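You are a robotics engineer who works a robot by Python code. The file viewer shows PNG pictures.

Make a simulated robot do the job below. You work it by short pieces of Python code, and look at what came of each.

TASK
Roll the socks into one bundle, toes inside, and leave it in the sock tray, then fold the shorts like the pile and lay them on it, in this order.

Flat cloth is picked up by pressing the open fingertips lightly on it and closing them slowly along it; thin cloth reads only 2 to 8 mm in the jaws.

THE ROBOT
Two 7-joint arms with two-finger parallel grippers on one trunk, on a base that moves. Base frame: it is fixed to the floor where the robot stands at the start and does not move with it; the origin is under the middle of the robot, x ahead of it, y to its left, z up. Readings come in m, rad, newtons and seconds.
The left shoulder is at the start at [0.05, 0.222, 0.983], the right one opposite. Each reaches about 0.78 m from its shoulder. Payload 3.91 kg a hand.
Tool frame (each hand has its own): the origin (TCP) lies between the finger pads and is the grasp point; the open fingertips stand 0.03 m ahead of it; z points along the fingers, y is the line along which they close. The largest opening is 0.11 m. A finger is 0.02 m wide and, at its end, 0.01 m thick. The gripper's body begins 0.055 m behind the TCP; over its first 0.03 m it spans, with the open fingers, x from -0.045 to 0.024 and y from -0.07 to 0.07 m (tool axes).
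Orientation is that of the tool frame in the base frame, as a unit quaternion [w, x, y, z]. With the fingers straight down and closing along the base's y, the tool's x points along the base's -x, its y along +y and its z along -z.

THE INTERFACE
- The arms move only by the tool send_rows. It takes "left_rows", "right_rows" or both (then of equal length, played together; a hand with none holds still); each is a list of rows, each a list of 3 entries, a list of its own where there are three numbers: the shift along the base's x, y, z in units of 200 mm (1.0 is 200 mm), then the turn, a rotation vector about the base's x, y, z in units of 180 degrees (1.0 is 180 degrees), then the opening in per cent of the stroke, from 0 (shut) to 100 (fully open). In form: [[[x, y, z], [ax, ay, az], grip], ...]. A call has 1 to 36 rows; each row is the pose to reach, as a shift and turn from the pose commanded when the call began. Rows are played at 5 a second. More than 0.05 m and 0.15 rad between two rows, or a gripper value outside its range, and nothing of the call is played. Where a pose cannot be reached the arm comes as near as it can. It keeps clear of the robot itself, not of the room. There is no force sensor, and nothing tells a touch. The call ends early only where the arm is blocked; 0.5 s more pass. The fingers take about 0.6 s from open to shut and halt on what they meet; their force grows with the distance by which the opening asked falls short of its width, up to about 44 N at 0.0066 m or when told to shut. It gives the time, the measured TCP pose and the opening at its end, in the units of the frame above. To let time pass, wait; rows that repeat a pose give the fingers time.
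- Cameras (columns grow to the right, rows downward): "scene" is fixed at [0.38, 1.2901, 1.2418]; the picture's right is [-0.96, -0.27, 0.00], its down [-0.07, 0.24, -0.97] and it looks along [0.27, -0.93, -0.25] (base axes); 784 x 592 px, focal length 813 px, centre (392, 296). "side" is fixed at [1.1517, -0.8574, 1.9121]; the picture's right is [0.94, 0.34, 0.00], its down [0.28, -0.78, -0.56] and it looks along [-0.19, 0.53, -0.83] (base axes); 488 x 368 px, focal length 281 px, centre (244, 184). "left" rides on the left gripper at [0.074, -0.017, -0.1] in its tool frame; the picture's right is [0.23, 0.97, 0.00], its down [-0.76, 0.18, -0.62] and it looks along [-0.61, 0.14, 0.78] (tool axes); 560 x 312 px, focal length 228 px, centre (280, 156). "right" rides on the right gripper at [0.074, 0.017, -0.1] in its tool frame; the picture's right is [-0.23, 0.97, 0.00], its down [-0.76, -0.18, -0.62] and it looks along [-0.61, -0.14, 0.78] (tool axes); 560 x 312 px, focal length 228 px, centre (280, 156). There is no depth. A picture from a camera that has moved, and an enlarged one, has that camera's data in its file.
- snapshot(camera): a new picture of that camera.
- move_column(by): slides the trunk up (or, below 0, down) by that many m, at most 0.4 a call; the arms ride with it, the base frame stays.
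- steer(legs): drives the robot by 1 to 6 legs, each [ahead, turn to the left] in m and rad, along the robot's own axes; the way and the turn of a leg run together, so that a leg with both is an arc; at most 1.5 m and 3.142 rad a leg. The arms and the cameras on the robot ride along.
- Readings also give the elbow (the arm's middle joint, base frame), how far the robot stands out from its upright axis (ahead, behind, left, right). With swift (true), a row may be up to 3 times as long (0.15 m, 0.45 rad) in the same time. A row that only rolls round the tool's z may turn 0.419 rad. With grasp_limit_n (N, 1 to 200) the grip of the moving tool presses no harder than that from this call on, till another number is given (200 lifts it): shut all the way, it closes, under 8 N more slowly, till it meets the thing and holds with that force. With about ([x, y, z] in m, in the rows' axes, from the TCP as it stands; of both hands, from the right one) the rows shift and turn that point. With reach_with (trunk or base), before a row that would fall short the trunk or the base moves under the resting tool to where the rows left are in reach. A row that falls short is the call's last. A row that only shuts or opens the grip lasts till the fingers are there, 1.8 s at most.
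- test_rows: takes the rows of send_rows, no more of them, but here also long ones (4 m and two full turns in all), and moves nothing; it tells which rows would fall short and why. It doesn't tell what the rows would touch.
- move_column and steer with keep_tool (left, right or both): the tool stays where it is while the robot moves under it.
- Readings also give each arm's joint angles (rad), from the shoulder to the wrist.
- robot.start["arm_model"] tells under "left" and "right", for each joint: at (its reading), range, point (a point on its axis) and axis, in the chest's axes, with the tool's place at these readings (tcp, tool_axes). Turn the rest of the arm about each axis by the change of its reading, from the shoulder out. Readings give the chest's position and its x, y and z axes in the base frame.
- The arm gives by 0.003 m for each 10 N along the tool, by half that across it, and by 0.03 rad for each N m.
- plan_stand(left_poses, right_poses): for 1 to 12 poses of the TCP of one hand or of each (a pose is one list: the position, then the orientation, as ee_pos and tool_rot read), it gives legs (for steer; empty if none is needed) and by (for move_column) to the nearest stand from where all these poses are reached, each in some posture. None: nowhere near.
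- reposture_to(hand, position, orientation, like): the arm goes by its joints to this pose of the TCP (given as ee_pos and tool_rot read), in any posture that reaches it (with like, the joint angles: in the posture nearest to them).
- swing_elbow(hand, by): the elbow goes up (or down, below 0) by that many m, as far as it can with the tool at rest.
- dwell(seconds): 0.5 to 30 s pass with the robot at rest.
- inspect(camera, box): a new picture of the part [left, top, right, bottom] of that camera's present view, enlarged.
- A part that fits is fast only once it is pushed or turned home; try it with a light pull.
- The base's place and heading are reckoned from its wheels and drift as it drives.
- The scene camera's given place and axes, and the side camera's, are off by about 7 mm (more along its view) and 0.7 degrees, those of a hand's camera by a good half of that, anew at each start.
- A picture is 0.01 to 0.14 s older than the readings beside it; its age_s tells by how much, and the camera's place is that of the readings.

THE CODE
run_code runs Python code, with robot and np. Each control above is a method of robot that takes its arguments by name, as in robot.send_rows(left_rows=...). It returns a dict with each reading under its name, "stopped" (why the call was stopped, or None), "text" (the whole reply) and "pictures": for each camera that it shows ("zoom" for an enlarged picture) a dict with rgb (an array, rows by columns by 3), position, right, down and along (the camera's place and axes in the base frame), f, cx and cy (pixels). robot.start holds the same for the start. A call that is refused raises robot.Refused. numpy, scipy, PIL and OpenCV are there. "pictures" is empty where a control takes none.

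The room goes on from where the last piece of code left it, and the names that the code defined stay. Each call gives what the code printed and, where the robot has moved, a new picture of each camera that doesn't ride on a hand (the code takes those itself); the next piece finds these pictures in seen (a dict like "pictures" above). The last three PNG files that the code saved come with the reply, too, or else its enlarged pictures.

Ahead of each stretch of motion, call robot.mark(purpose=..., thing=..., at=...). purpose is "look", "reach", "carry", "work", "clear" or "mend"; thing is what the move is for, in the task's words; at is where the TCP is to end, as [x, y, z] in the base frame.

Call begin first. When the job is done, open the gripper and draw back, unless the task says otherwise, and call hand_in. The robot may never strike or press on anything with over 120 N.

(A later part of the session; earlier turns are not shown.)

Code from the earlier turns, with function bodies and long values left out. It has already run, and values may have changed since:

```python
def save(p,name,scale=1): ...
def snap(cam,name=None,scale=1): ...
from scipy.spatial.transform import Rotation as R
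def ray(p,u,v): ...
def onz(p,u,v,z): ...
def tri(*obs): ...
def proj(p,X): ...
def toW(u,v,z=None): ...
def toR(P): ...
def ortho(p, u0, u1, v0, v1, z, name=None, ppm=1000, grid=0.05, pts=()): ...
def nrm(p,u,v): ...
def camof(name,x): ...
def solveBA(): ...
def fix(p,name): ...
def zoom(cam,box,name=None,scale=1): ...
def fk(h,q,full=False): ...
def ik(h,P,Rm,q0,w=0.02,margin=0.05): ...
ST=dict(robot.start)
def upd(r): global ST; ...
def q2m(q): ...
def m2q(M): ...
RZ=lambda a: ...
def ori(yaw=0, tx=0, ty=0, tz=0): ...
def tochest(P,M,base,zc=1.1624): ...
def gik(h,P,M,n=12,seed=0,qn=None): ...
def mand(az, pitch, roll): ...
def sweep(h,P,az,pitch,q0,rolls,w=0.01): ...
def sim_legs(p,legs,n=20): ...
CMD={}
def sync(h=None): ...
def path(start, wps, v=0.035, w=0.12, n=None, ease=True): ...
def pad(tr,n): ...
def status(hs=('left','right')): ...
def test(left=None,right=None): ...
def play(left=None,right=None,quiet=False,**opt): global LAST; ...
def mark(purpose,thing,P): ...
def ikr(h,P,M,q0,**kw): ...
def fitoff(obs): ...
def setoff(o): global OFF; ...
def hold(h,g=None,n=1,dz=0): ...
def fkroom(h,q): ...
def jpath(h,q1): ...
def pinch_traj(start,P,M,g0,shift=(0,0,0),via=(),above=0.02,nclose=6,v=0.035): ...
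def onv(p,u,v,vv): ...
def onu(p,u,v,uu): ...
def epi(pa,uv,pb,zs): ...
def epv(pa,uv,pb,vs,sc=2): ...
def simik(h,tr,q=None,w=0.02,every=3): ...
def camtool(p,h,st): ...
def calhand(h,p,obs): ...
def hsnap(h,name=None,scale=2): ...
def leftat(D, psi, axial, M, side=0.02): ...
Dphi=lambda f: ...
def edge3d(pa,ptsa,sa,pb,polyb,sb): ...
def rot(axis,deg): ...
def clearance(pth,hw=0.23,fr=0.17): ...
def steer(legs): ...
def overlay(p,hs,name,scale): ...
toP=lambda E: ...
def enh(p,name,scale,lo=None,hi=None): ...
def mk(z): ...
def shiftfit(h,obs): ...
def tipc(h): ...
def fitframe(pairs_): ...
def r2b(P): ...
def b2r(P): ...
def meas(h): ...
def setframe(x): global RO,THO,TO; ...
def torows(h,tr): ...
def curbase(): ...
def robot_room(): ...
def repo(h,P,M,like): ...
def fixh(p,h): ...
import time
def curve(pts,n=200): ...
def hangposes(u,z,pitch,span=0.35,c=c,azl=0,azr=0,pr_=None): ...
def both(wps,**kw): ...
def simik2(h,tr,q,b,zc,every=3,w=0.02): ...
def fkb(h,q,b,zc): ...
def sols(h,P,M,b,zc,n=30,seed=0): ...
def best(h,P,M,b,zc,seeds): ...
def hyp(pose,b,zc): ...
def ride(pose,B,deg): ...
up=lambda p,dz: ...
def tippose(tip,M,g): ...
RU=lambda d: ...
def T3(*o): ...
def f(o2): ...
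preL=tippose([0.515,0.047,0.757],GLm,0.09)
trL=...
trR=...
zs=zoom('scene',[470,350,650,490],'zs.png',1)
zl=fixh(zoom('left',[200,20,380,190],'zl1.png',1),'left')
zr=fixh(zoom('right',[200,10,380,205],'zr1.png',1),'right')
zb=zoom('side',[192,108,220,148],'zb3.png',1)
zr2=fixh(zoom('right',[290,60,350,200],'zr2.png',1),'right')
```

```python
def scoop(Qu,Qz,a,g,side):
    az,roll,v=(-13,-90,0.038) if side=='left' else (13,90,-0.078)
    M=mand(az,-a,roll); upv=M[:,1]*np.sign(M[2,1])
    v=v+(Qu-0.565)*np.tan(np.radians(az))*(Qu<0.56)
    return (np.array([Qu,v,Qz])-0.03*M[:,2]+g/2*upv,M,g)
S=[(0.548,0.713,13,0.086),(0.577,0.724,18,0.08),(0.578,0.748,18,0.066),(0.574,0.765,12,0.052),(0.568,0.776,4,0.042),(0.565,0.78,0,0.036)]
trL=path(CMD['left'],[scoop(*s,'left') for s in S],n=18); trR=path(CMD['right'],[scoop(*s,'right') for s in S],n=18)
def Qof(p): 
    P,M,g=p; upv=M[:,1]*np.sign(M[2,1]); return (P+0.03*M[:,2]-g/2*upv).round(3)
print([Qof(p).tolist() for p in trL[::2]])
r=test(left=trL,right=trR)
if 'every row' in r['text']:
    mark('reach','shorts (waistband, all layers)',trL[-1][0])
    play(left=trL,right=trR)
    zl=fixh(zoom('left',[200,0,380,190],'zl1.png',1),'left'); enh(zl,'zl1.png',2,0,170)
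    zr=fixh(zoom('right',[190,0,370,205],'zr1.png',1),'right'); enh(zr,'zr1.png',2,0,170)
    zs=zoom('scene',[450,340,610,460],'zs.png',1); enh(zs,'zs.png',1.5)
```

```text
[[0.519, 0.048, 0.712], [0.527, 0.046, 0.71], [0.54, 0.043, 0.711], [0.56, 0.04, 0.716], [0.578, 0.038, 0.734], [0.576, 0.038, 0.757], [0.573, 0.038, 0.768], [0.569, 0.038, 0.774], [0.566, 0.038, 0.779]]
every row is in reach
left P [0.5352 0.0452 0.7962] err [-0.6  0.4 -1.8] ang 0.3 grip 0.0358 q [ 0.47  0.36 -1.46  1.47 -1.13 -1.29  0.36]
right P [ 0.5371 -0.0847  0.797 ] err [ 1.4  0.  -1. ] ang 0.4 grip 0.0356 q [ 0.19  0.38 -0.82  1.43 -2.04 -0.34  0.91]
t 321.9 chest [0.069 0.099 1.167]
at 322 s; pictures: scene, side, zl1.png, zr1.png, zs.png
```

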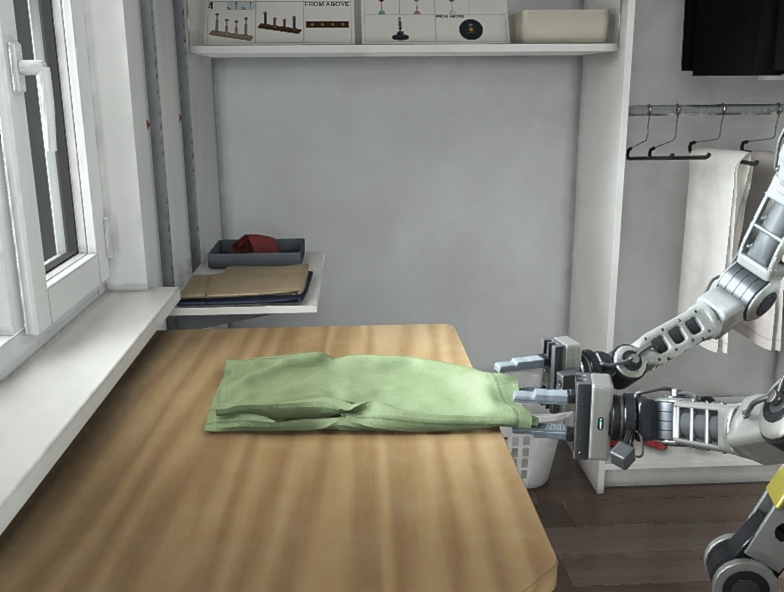

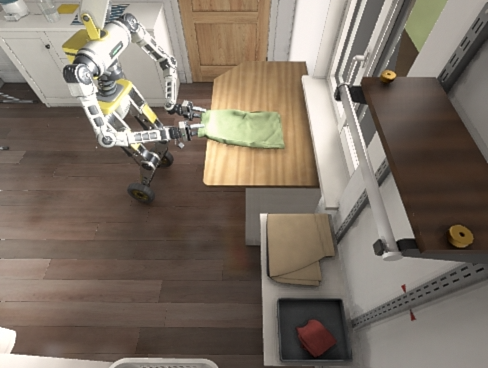

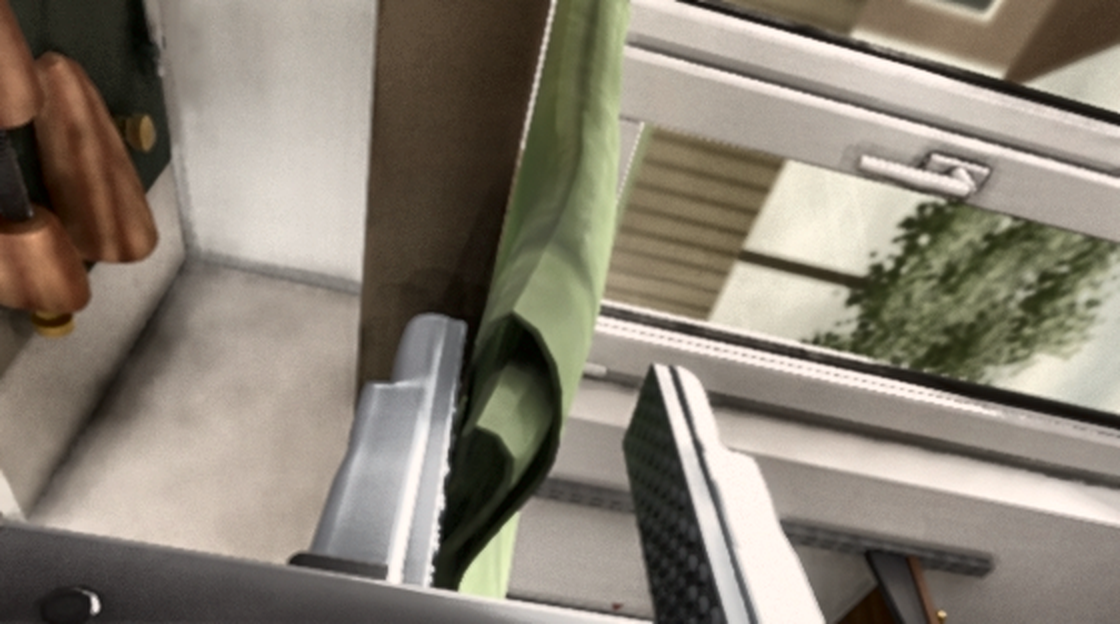

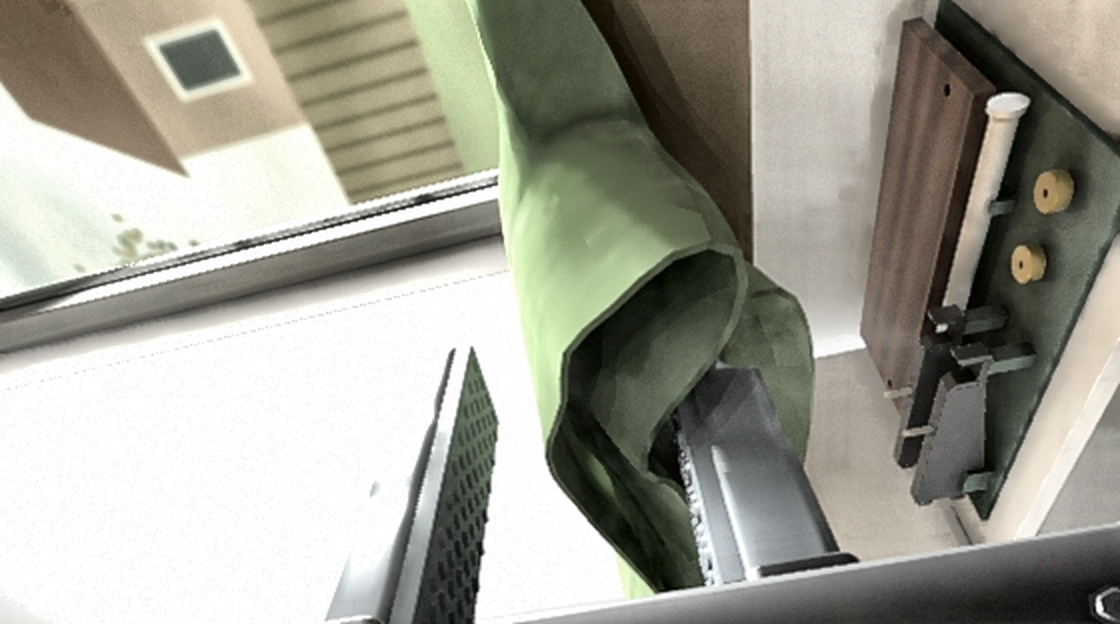

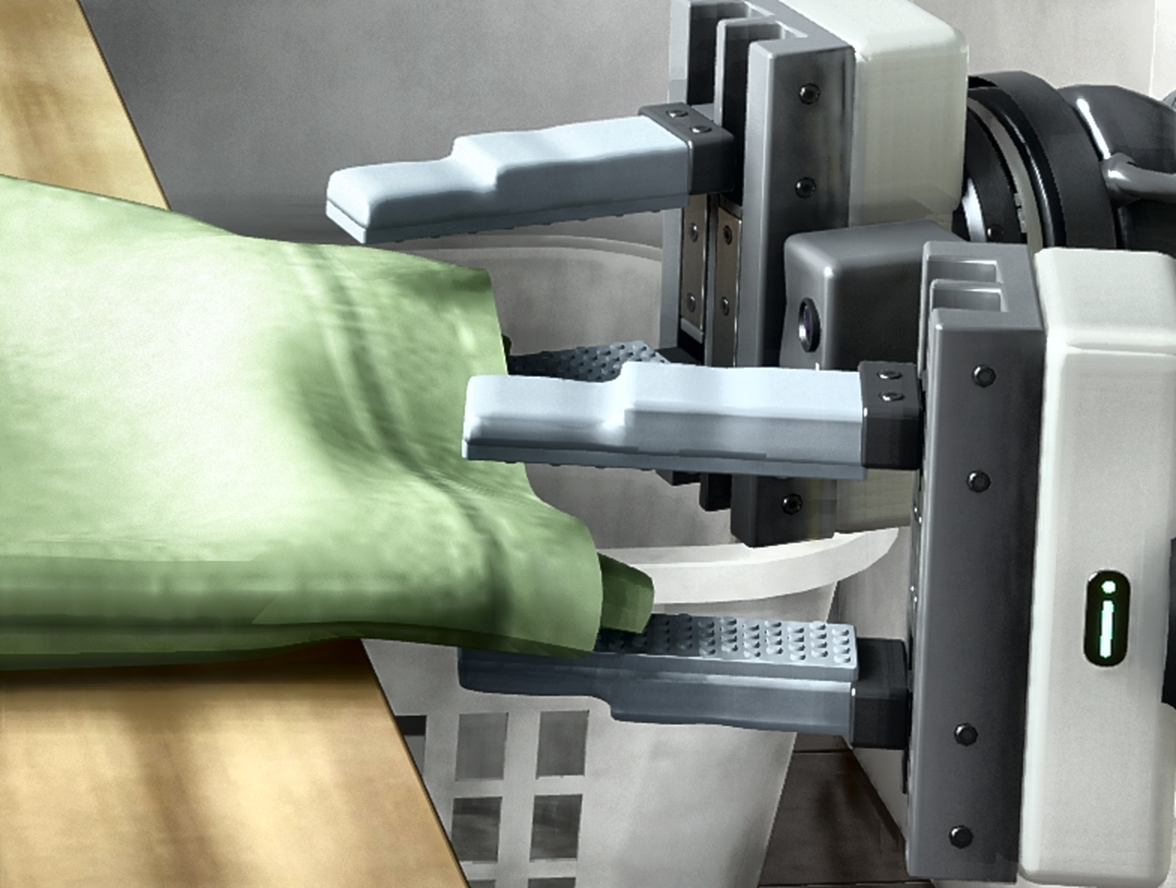

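```python
zr=fixh(zoom('right',[270,60,370,190],'zr1.png',1),'right'); enh(zr,'zr1.png',2,10,130)
zb=zoom('side',[190,120,214,146],'zb3.png',1); enh(zb,'zb3.png',2)
zl=fixh(zoom('left',[180,100,330,200],'zl1.png',1),'left'); enh(zl,'zl1.png',2,0,170)
```

```text
at 322 s; pictures: zr1.png, zb3.png, zl1.png
```

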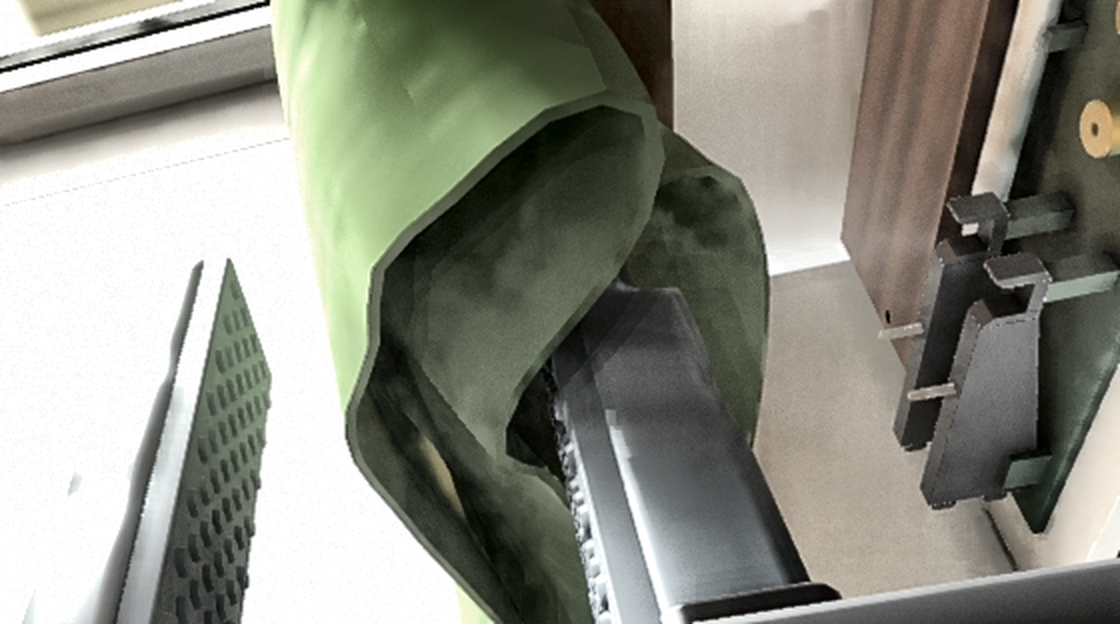

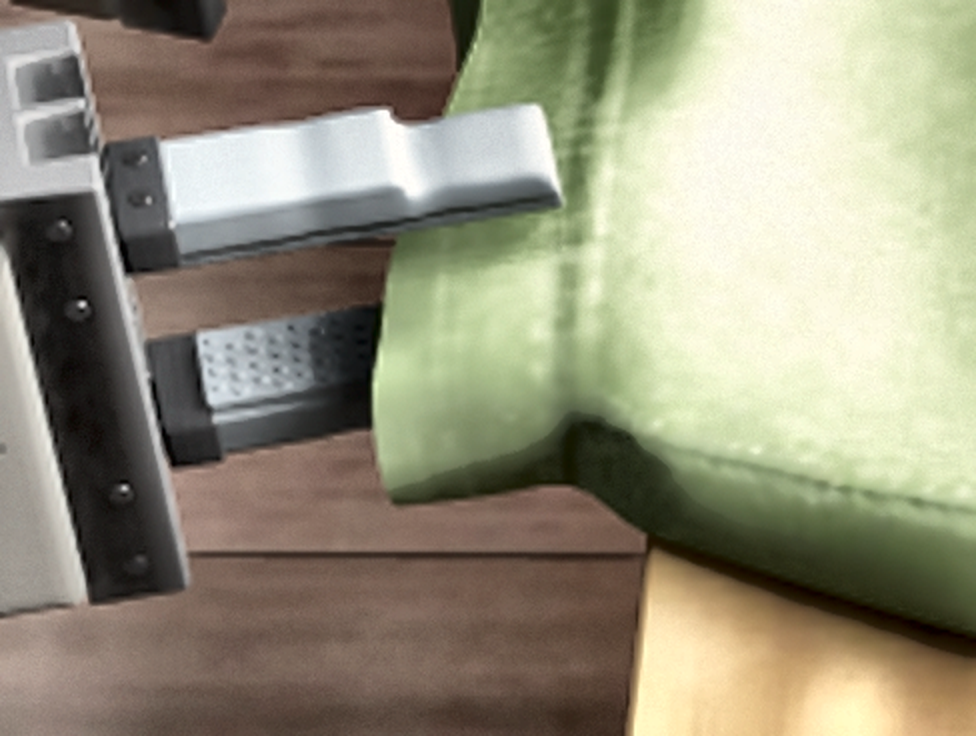

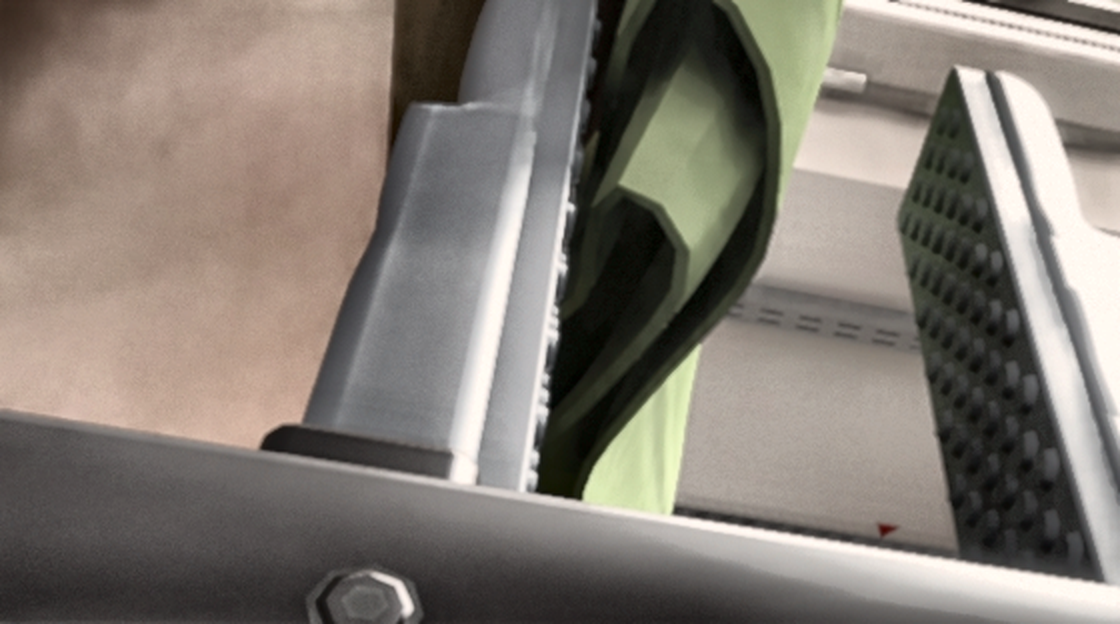

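```python
for x,y in [(690,172),(740,178),(768,290),(755,430)]:
    X=[onu(zr,x/2,y/2,u) for u in (0.545,0.555,0.565,0.575)]
    print((x,y),[(p.round(3).tolist(),round(float(np.hypot(0.585-p[0],0.781-p[2])),3)) for p in X])
zs=zoom('scene',[470,400,560,460],'zs.png',1); enh(zs,'zs.png',1.3,0,160)
```

```text
(690, 172) [([0.545, -0.104, 0.762], 0.044), ([0.555, -0.096, 0.759], 0.037), ([0.565, -0.087, 0.757], 0.031), ([0.575, -0.079, 0.755], 0.028)]
(740, 178) [([0.545, -0.102, 0.757], 0.047), ([0.555, -0.094, 0.754], 0.04), ([0.565, -0.085, 0.751], 0.036), ([0.575, -0.076, 0.748], 0.034)]
(768, 290) [([0.545, -0.086, 0.753], 0.049), ([0.555, -0.075, 0.75], 0.043), ([0.565, -0.065, 0.747], 0.04), ([0.575, -0.055, 0.743], 0.039)]
(755, 430) [([0.545, -0.062, 0.754], 0.048), ([0.555, -0.048, 0.75], 0.043), ([0.565, -0.035, 0.747], 0.039), ([0.575, -0.022, 0.744], 0.039)]
at 322 s; pictures: zs.png
```

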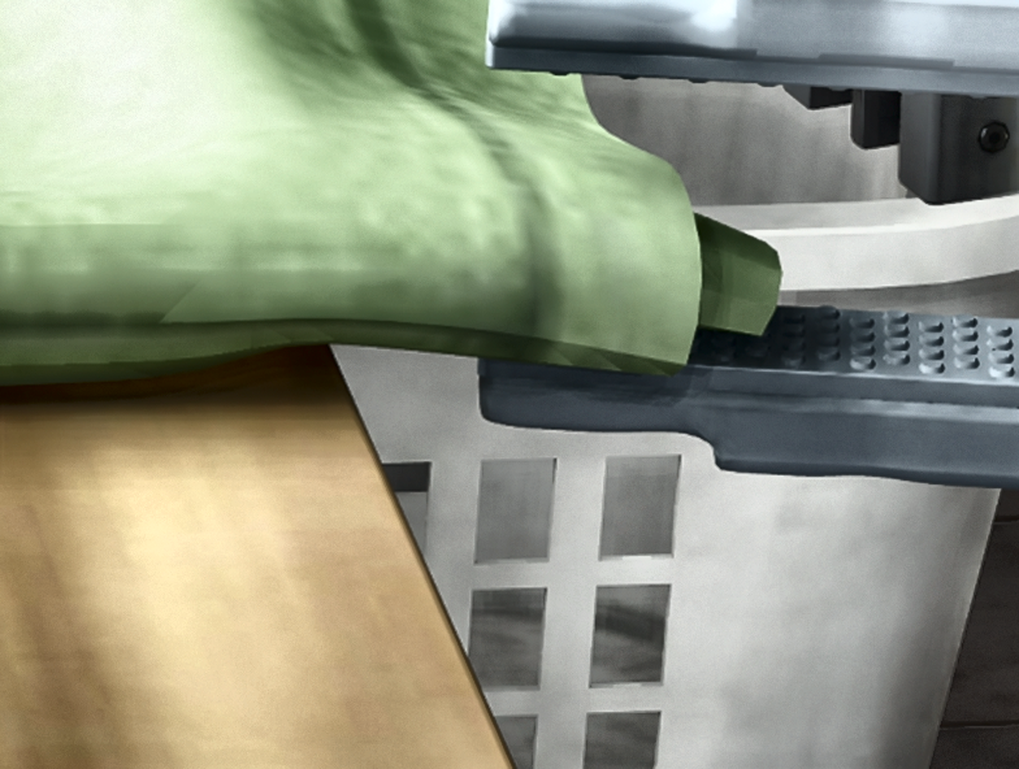

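```python
zr_old=zr
def scoopR(Qu,Qv,Qz,a,g,az):
    M=mand(az,-a,90); upv=M[:,1]*np.sign(M[2,1]); return (np.array([Qu,Qv,Qz])-0.03*M[:,2]+g/2*upv,M,g)
trL=[scoop(0.565,0.781,0,g,'left') for g in (0.026,0.014,0.004,0.0)]
trR=path(CMD['right'],[scoopR(0.548,-0.077,0.77,6,0.046,10),scoopR(0.543,-0.072,0.745,14,0.066,6)],n=7)
r=test(left=pad(trL,7),right=trR)
if 'every row' in r['text']:
    mark('mend','shorts (bottom layer of the waistband)',trR[-1][0])
    play(left=trL,right=trR)
    zr=fixh(zoom('right',[230,20,390,190],'zr1.png',1),'right'); enh(zr,'zr1.png',2,10,130)
    zs=zoom('scene',[450,340,610,460],'zs.png',1); enh(zs,'zs.png',1.3)
```

```text
every row is in reach
left P [0.536  0.0447 0.7807] err [ 0.2 -0.  -0.3] ang 0.3 grip 0.0063 q [ 0.46  0.33 -1.47  1.39 -1.16 -1.28  0.42]
right P [ 0.5081 -0.0766  0.7715] err [ 2.  -0.7  1.8] ang 0.2 grip 0.0657 q [ 0.2   0.27 -0.97  1.13 -2.23 -0.86  1.09]
t 324.1 chest [0.069 0.099 1.167]
at 324 s; pictures: scene, side, zr1.png, zs.png
```

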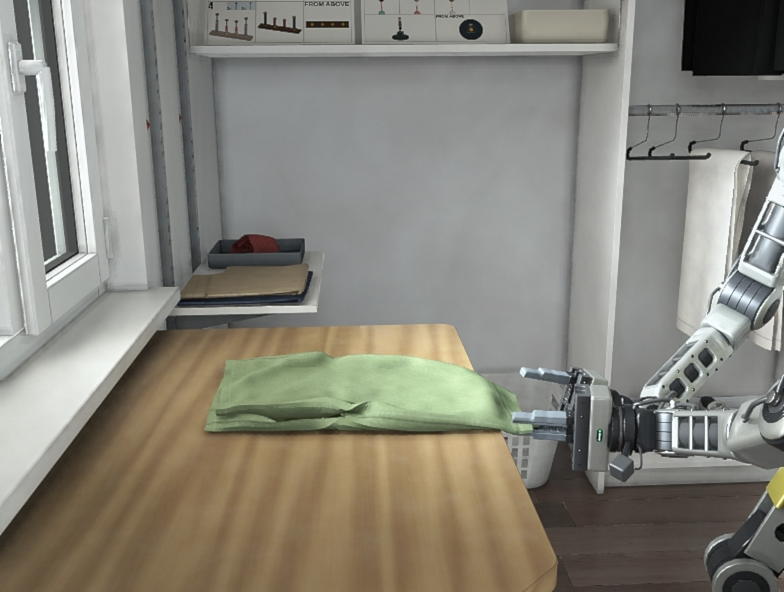

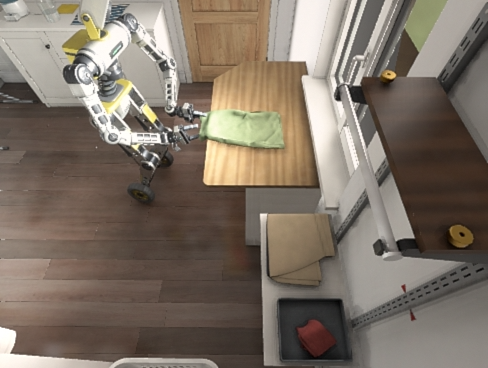

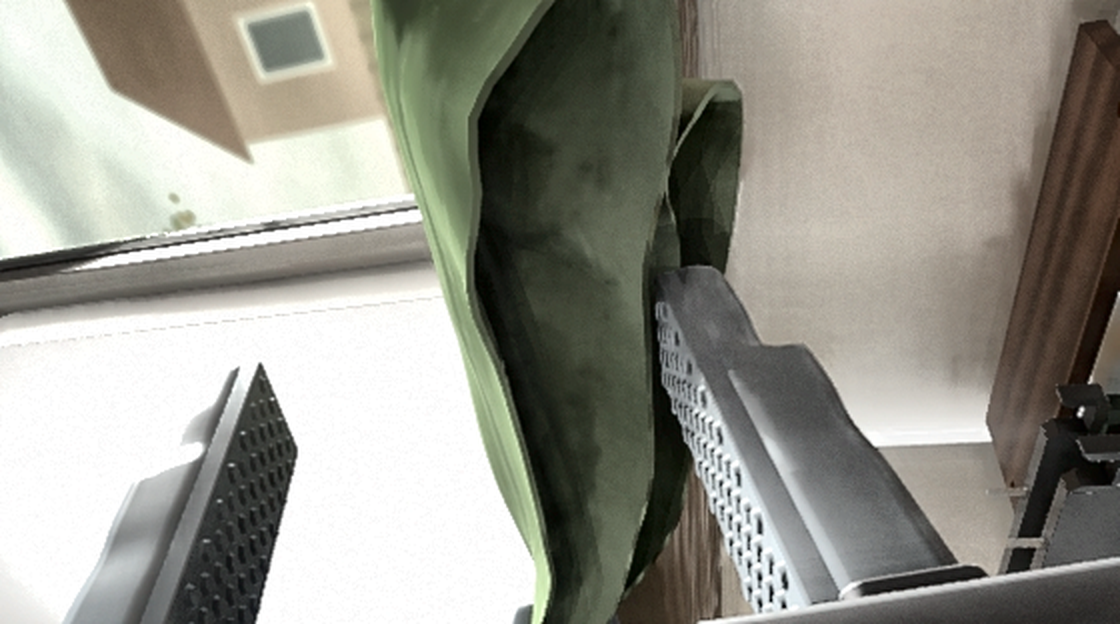

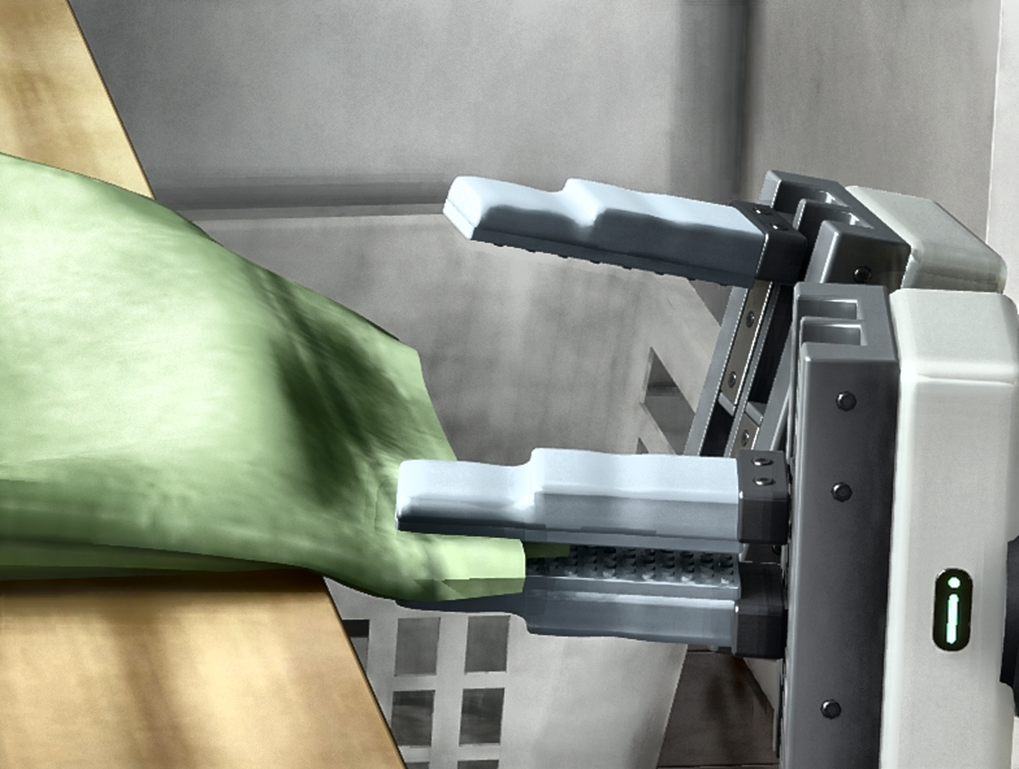

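```python
T3((zr_old,738/2,178/2),(zr,735/2,85/2))
for x,y in [(735,85),(742,150),(725,260),(680,520),(668,190),(645,260),(652,470),(683,60),(718,580)]:
    X=[onu(zr,x/2,y/2,u) for u in (0.545,0.56,0.575,0.585)]
    print((x,y),[(p.round(3).tolist(),round(float(np.hypot(0.585-p[0],0.783-p[2])),3)) for p in X])
```

```text
[ 0.565 -0.094  0.741] [0.013, 0.013]
(735, 85) [([0.545, -0.11, 0.731], 0.066), ([0.56, -0.104, 0.73], 0.058), ([0.575, -0.098, 0.73], 0.054), ([0.585, -0.094, 0.73], 0.053)]
(742, 150) [([0.545, -0.101, 0.73], 0.067), ([0.56, -0.094, 0.73], 0.059), ([0.575, -0.087, 0.729], 0.054), ([0.585, -0.082, 0.729], 0.054)]
(725, 260) [([0.545, -0.084, 0.733], 0.064), ([0.56, -0.075, 0.733], 0.056), ([0.575, -0.066, 0.733], 0.051), ([0.585, -0.06, 0.733], 0.05)]
(680, 520) [([0.545, -0.025, 0.743], 0.057), ([0.56, -0.009, 0.744], 0.046), ([0.575, 0.008, 0.746], 0.038), ([0.585, 0.019, 0.747], 0.036)]
(668, 190) [([0.545, -0.096, 0.74], 0.059), ([0.56, -0.089, 0.741], 0.049), ([0.575, -0.081, 0.742], 0.042), ([0.585, -0.076, 0.743], 0.04)]
(645, 260) [([0.545, -0.086, 0.744], 0.056), ([0.56, -0.077, 0.746], 0.045), ([0.575, -0.068, 0.748], 0.037), ([0.585, -0.062, 0.749], 0.034)]
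(652, 470) [([0.545, -0.04, 0.747], 0.054), ([0.56, -0.025, 0.749], 0.042), ([0.575, -0.01, 0.751], 0.033), ([0.585, -0.001, 0.753], 0.03)]
(683, 60) [([0.545, -0.114, 0.737], 0.061), ([0.56, -0.108, 0.737], 0.052), ([0.575, -0.103, 0.738], 0.046), ([0.585, -0.099, 0.739], 0.044)]
(718, 580) [([0.545, -0.006, 0.736], 0.062), ([0.56, 0.013, 0.737], 0.053), ([0.575, 0.032, 0.737], 0.047), ([0.585, 0.045, 0.738], 0.045)]
at 324 s; pictures: none, as the robot has not moved
```

```python
trR=path(CMD['right'],[scoopR(0.545,-0.076,0.712,14,0.096,7),scoopR(0.566,-0.078,0.704,14,0.102,7),scoopR(0.584,-0.078,0.713,14,0.096,7),scoopR(0.583,-0.078,0.729,14,0.084,7)],n=12)
r=test(right=trR)
if 'every row' in r['text']:
    play(right=trR)
    zr=fixh(zoom('right',[230,20,410,190],'zr1.png',1),'right'); enh(zr,'zr1.png',2,10,130)
```

```text
every row is in reach
right P [ 0.5448 -0.0831  0.7616] err [ 0.8 -0.3 -0.9] ang 0.4 grip 0.0833 q [ 0.33  0.21 -1.03  0.92 -2.25 -0.9   1.22]
t 327.2 chest [0.069 0.099 1.167]
at 327 s; pictures: scene, side, zr1.png
```

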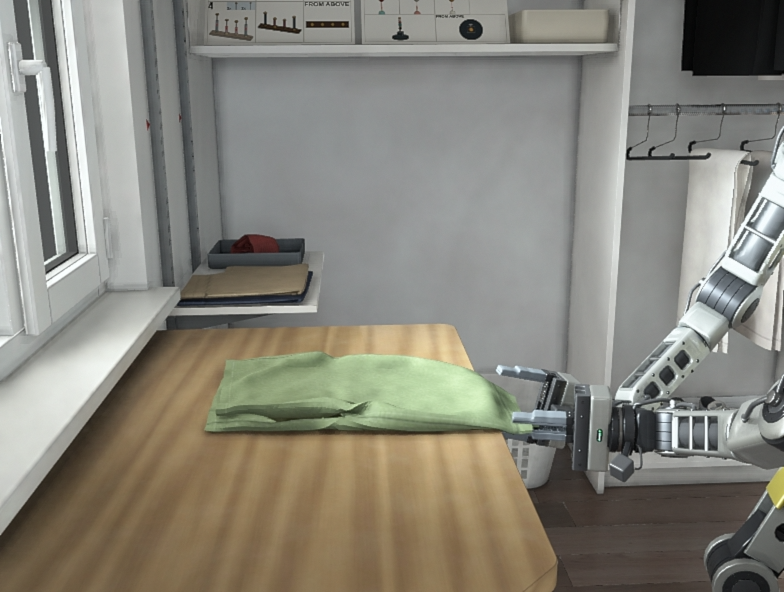

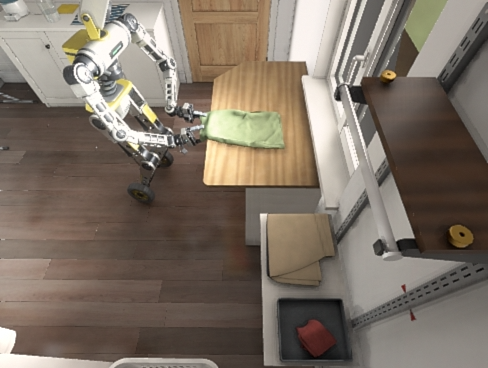

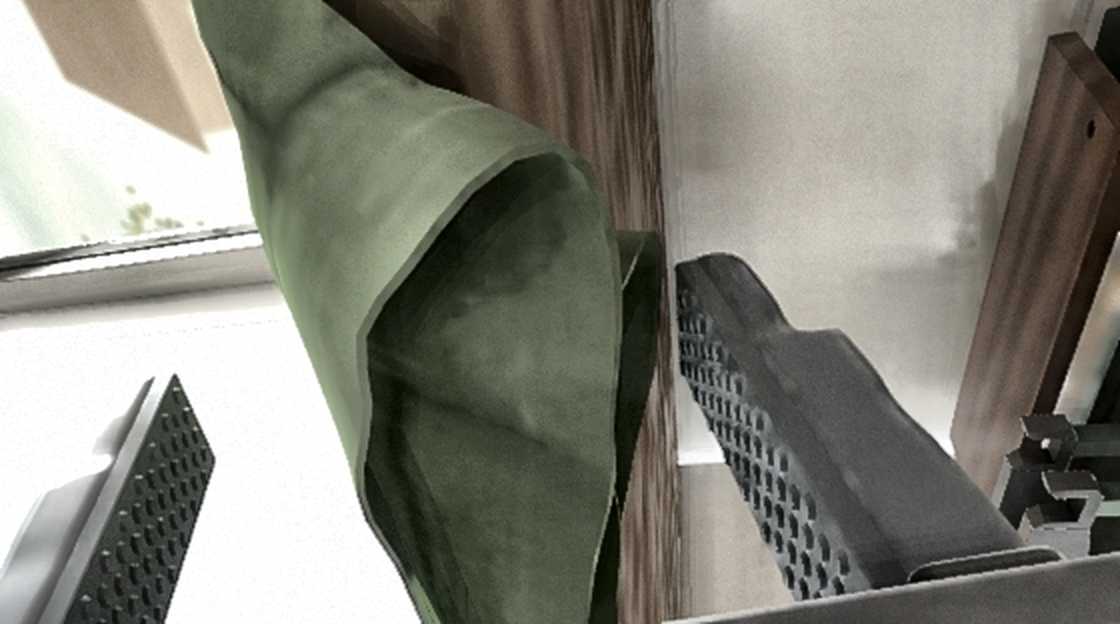

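```python
print([onu(zr,648/2,232/2,u).round(3) for u in (0.555,0.565,0.575,0.585)], onu(zr,600/2,60/2,0.585), onu(zr,655/2,60/2,0.585))
trR=[scoopR(0.584,-0.078,0.735,14,0.08,7),scoopR(0.579,-0.078,0.739,14,0.076,7),scoopR(0.575,-0.078,0.746,14,0.07,7),scoopR(0.571,-0.078,0.755,12,0.062,8),scoopR(0.569,-0.078,0.764,9,0.054,9),scoopR(0.568,-0.078,0.772,5,0.046,11),scoopR(0.567,-0.078,0.778,0,0.038,13)]
r=test(right=trR)
if 'every row' in r['text']:
    play(right=trR)
    zr=fixh(zoom('right',[230,20,410,190],'zr1.png',1),'right'); enh(zr,'zr1.png',2,10,130)
```

```text
[array([ 0.555, -0.113,  0.729]), array([ 0.565, -0.107,  0.73 ]), array([ 0.575, -0.101,  0.731]), array([ 0.585, -0.095,  0.731])] [ 0.585      -0.12156345  0.73575813] [ 0.585      -0.12025121  0.72884825]
every row is in reach
right P [ 0.5394 -0.0853  0.7977] err [ 1.6 -0.5  0.7] ang 0.1 grip 0.0375 q [ 0.19  0.38 -0.82  1.42 -2.04 -0.34  0.92]
t 329.3 chest [0.069 0.099 1.167]
at 329 s; pictures: scene, side, zr1.png
```

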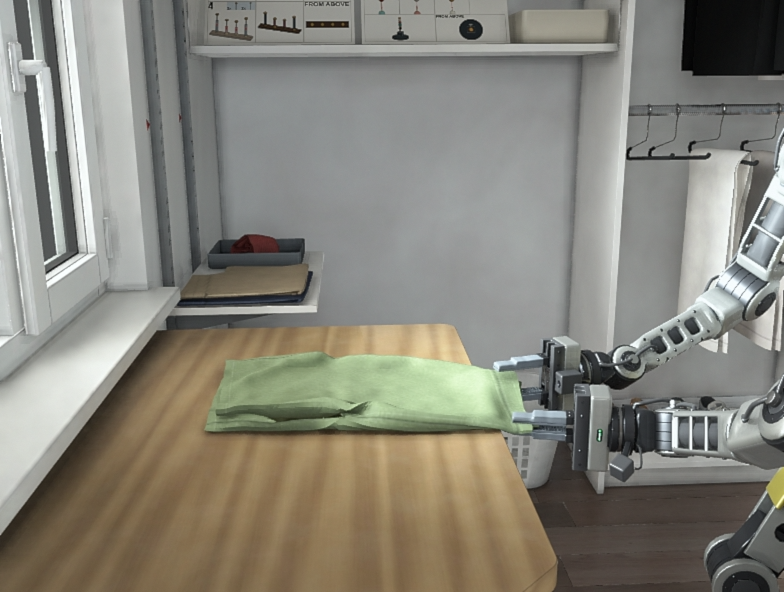

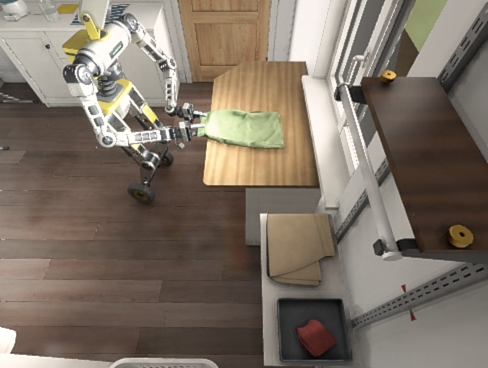

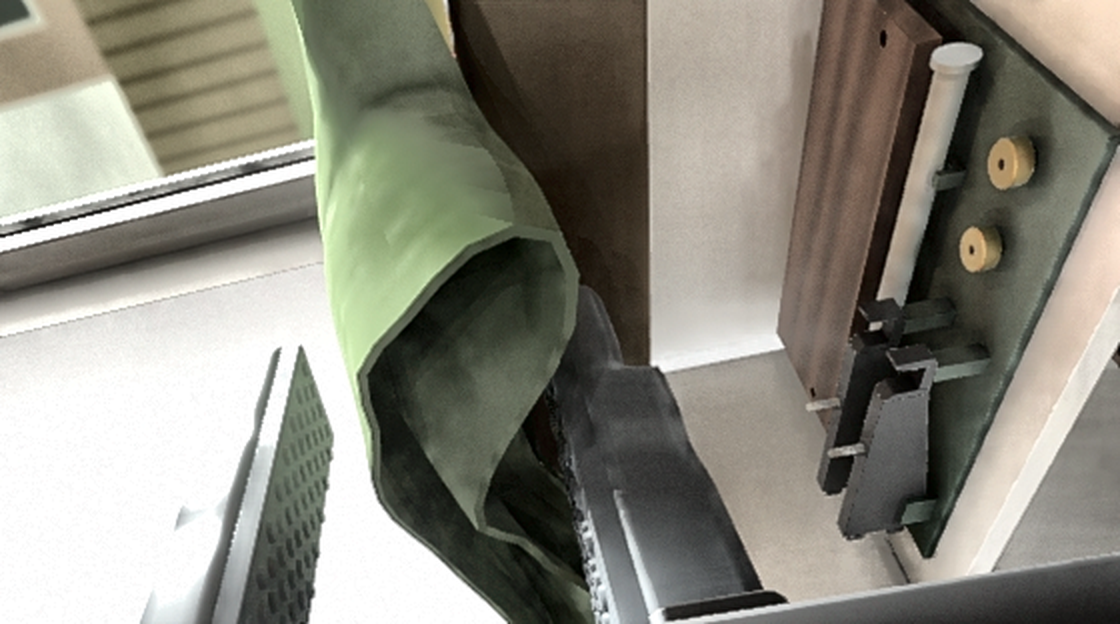

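```python
trR=[scoopR(0.567,-0.078,0.781,0,g,13) for g in (0.026,0.014,0.004,0.0)]
play(right=trR)
O0=(CMD['left'][0]+0.03*CMD['left'][1][:,2]+CMD['right'][0]+0.03*CMD['right'][1][:,2])/2; print(O0)
REL={h:(CMD[h][0]-O0,CMD[h][1]) for h in ('left','right')}
def pair(O,yaw,pitch,g=0.0,spread=0.0):
    Rm=RZ(yaw)@R.from_rotvec([0,np.radians(pitch),0]).as_matrix()
    return tuple((np.array(O,float)+Rm@(REL[h][0]+np.array([0,s*spread,0])),Rm@REL[h][1],g) for h,s in (('left',1),('right',-1)))
def pairpath(start,wps,n,**kw):
    # start and wps: (O,yaw,pitch,g)
    mk=lambda w:(np.array(w[0],float),RZ(w[1])@R.from_rotvec([0,np.radians(w[2]),0]).as_matrix(),w[3])
    tr=path(mk(start),[mk(w) for w in wps],n=n,**kw)
    return [[(P+M@REL[h][0],M@REL[h][1],g) for P,M,g in tr] for h in ('left','right')]
bn,zn=curbase(); Oh=np.array([bn[0],bn[1],0])+RZ(bn[2])@np.array([0.60,0.0,1.31]); print(Oh)
L,Rr=pairpath((O0,0,0,0),[([0.572,-0.02,0.86],0,8,0),([0.62,-0.03,1.05],-4,20,0),(Oh,bn[2],28,0)],22)
simik('left',L,every=7); simik('right',Rr,every=7); r=test(left=L,right=Rr)
zr=fixh(zoom('right',[200,20,380,190],'zr1.png',1),'right'); enh(zr,'zr1.png',2,10,170)
```

```text
right P [ 0.5396 -0.0861  0.7818] err [ 1.9 -1.3  0.8] ang 0.2 grip 0.0072 q [ 0.23  0.38 -0.89  1.34 -2.08 -0.41  0.99]
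t 330.4 chest [0.069 0.099 1.167]
[ 0.566 -0.02   0.781]
[ 0.65017644 -0.05139686  1.31      ]
0 [ 0.46  0.35 -1.45  1.44 -1.13 -1.28  0.38] 0.0 0.0
7 [ 0.73  0.49 -1.2   2.05 -0.39 -1.39 -0.24] 0.0 0.0
14 [ 1.16  0.4  -0.87  1.99  0.31 -1.57 -0.59] 0.0 0.0
21 [ 1.59  0.23 -0.68  1.53  0.67 -1.65 -0.87] 0.0 0.0
0 [ 0.2   0.37 -0.83  1.4  -2.04 -0.35  0.92] 0.0 0.0
7 [ 0.13 -0.35 -0.04  1.96 -2.81  0.94  1.  ] 0.002 0.024
14 [ 1.2   0.49 -0.91  1.92 -2.61  1.28  2.44] 0.0 0.0
21 [ 1.65  0.3  -0.8   1.53 -2.37  1.58  2.34] 0.0 0.0
every row is in reach
at 330 s; pictures: scene, side, zr1.png
```

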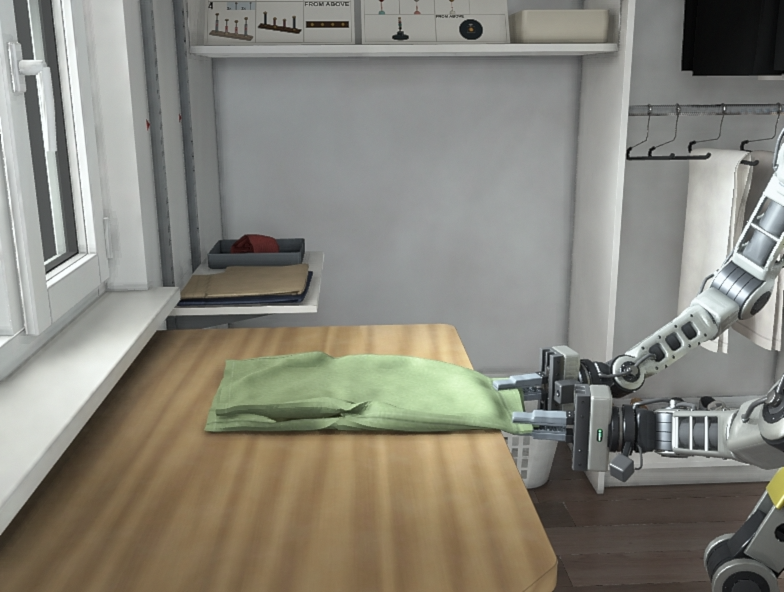

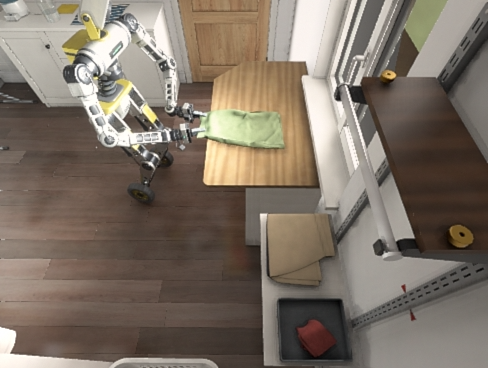

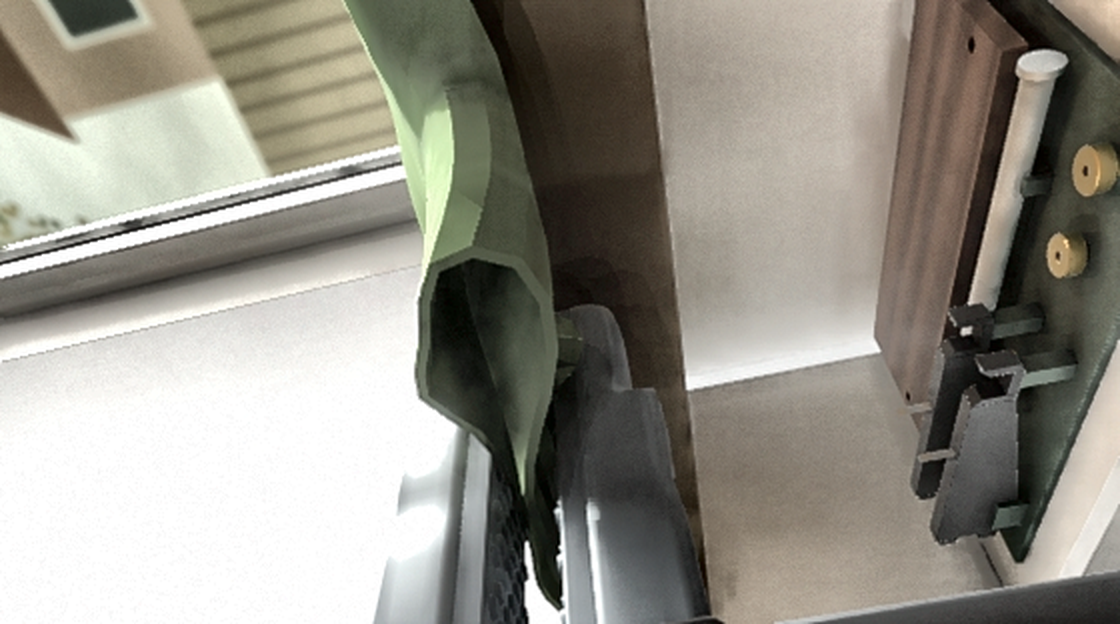

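```python
bs=(0.50,-0.73,0.0); vc=-0.705
seq=[([1.10,vc,1.30],0,28,0),([1.0,vc,1.19],0,38,0),([0.89,vc,1.07],0,55,0),([0.98,vc,0.99],0,68,0),([1.07,vc,0.90],0,75,0),([1.115,vc,0.84],0,75,0)]
for h,i,q0s in (('left',0,[[1.59,0.23,-0.68,1.53,0.67,-1.65,-0.87]]),('right',1,[[1.65,0.3,-0.8,1.53,-2.37,1.58,2.34],[1.65,0.3,-0.8,1.53,0.77,-1.58,-0.8]])):
    for q0 in q0s:
        simik2(h,[pair(w[0],w[1],w[2])[i] for w in seq],np.array(q0),bs,1.165,every=1,w=0.01); print()
print(b2r(np.array(ST['right_elbow'])),b2r(np.array(ST['left_elbow'])))
```

```text
l 0 [ 1.55  0.29 -0.66  1.59  0.69 -1.64 -0.9 ] 0.0 0.0
l 1 [ 1.3   0.39 -0.64  2.07  0.78 -1.91 -0.63] 0.0 0.0
l 2 [ 1.18  0.55 -0.81  2.41  1.06 -1.96 -0.2 ] 0.0 0.0
l 3 [ 1.08  0.53 -0.88  1.95  1.03 -1.72 -0.51] 0.0 0.0
l 4 [ 1.07  0.38 -0.95  1.39  1.   -1.5  -0.82] 0.0 0.0
l 5 [ 1.07  0.25 -0.98  1.02  0.97 -1.32 -1.01] 0.0 0.0

r 0 [ 1.65  0.24 -0.83  1.51 -2.41  1.57  2.38] 0.0 0.0
r 1 [ 1.44  0.34 -0.85  2.   -2.34  1.83  2.67] 0.0 0.0
r 2 [ 1.2   0.39 -0.9   2.32 -2.18  1.96  2.95] 0.005 0.039
r 3 [ 1.11  0.38 -0.94  1.88 -2.18  1.74  2.7 ] 0.0 0.0
r 4 [ 1.1   0.25 -0.99  1.31 -2.19  1.49  2.38] 0.0 0.0
r 5 [ 1.1   0.13 -1.02  0.93 -2.2   1.29  2.18] 0.0 0.0

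r 0 [ 1.65  0.24 -0.83  1.51  0.73 -1.57 -0.76] 0.0 0.0
r 1 [ 1.44  0.34 -0.85  1.99  0.81 -1.83 -0.47] 0.0 0.0
r 2 [ 1.27  0.39 -0.96  2.32  0.99 -1.96 -0.1 ] 0.0 0.0
r 3 [ 1.15  0.41 -1.    1.88  1.   -1.7  -0.41] 0.0 0.0
r 4 [ 1.13  0.27 -1.05  1.31  1.   -1.46 -0.74] 0.0 0.0
r 5 [ 1.12  0.14 -1.07  0.93  0.98 -1.27 -0.95] 0.0 0.0

[ 0.11319179 -0.24028108  0.89282878] [0.31888483 0.34562546 0.90892878]
at 330 s; pictures: none, as the robot has not moved
```

```python
L,Rr=pairpath((O0,0,0,0),[([0.574,-0.018,0.86],-2,6,0),([0.63,-0.02,1.05],-7,18,0),(Oh+[0.01,0.01,0],bn[2],28,0)],24)
r=test(left=L,right=Rr)
if 'every row' in r['text']:
    mark('carry','shorts',L[-1][0])
    play(left=L,right=Rr)
    time.sleep(3)
    zs=zoom('scene',[330,0,600,440],'zs.png',1); enh(zs,'zs.png',1.6)
    zb=zoom('side',[170,20,260,150],'zb3.png',1); enh(zb,'zb3.png',2)
```

```text
every row is in reach
left P [0.6501 0.0275 1.3231] err [-0.4 -0.4 -1.1] ang 0.2 grip 0.0063 q [ 1.64  0.31 -0.78  1.52  0.78 -1.57 -0.84]
right P [ 0.6208 -0.0989  1.3222] err [ 1.  -1.1 -1. ] ang 0.4 grip 0.0071 q [ 1.66  0.26 -0.81  1.48  0.75 -1.56 -0.81]
t 336.0 chest [0.07  0.099 1.166]
at 340 s; pictures: scene, side, zs.png, zb3.png
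```

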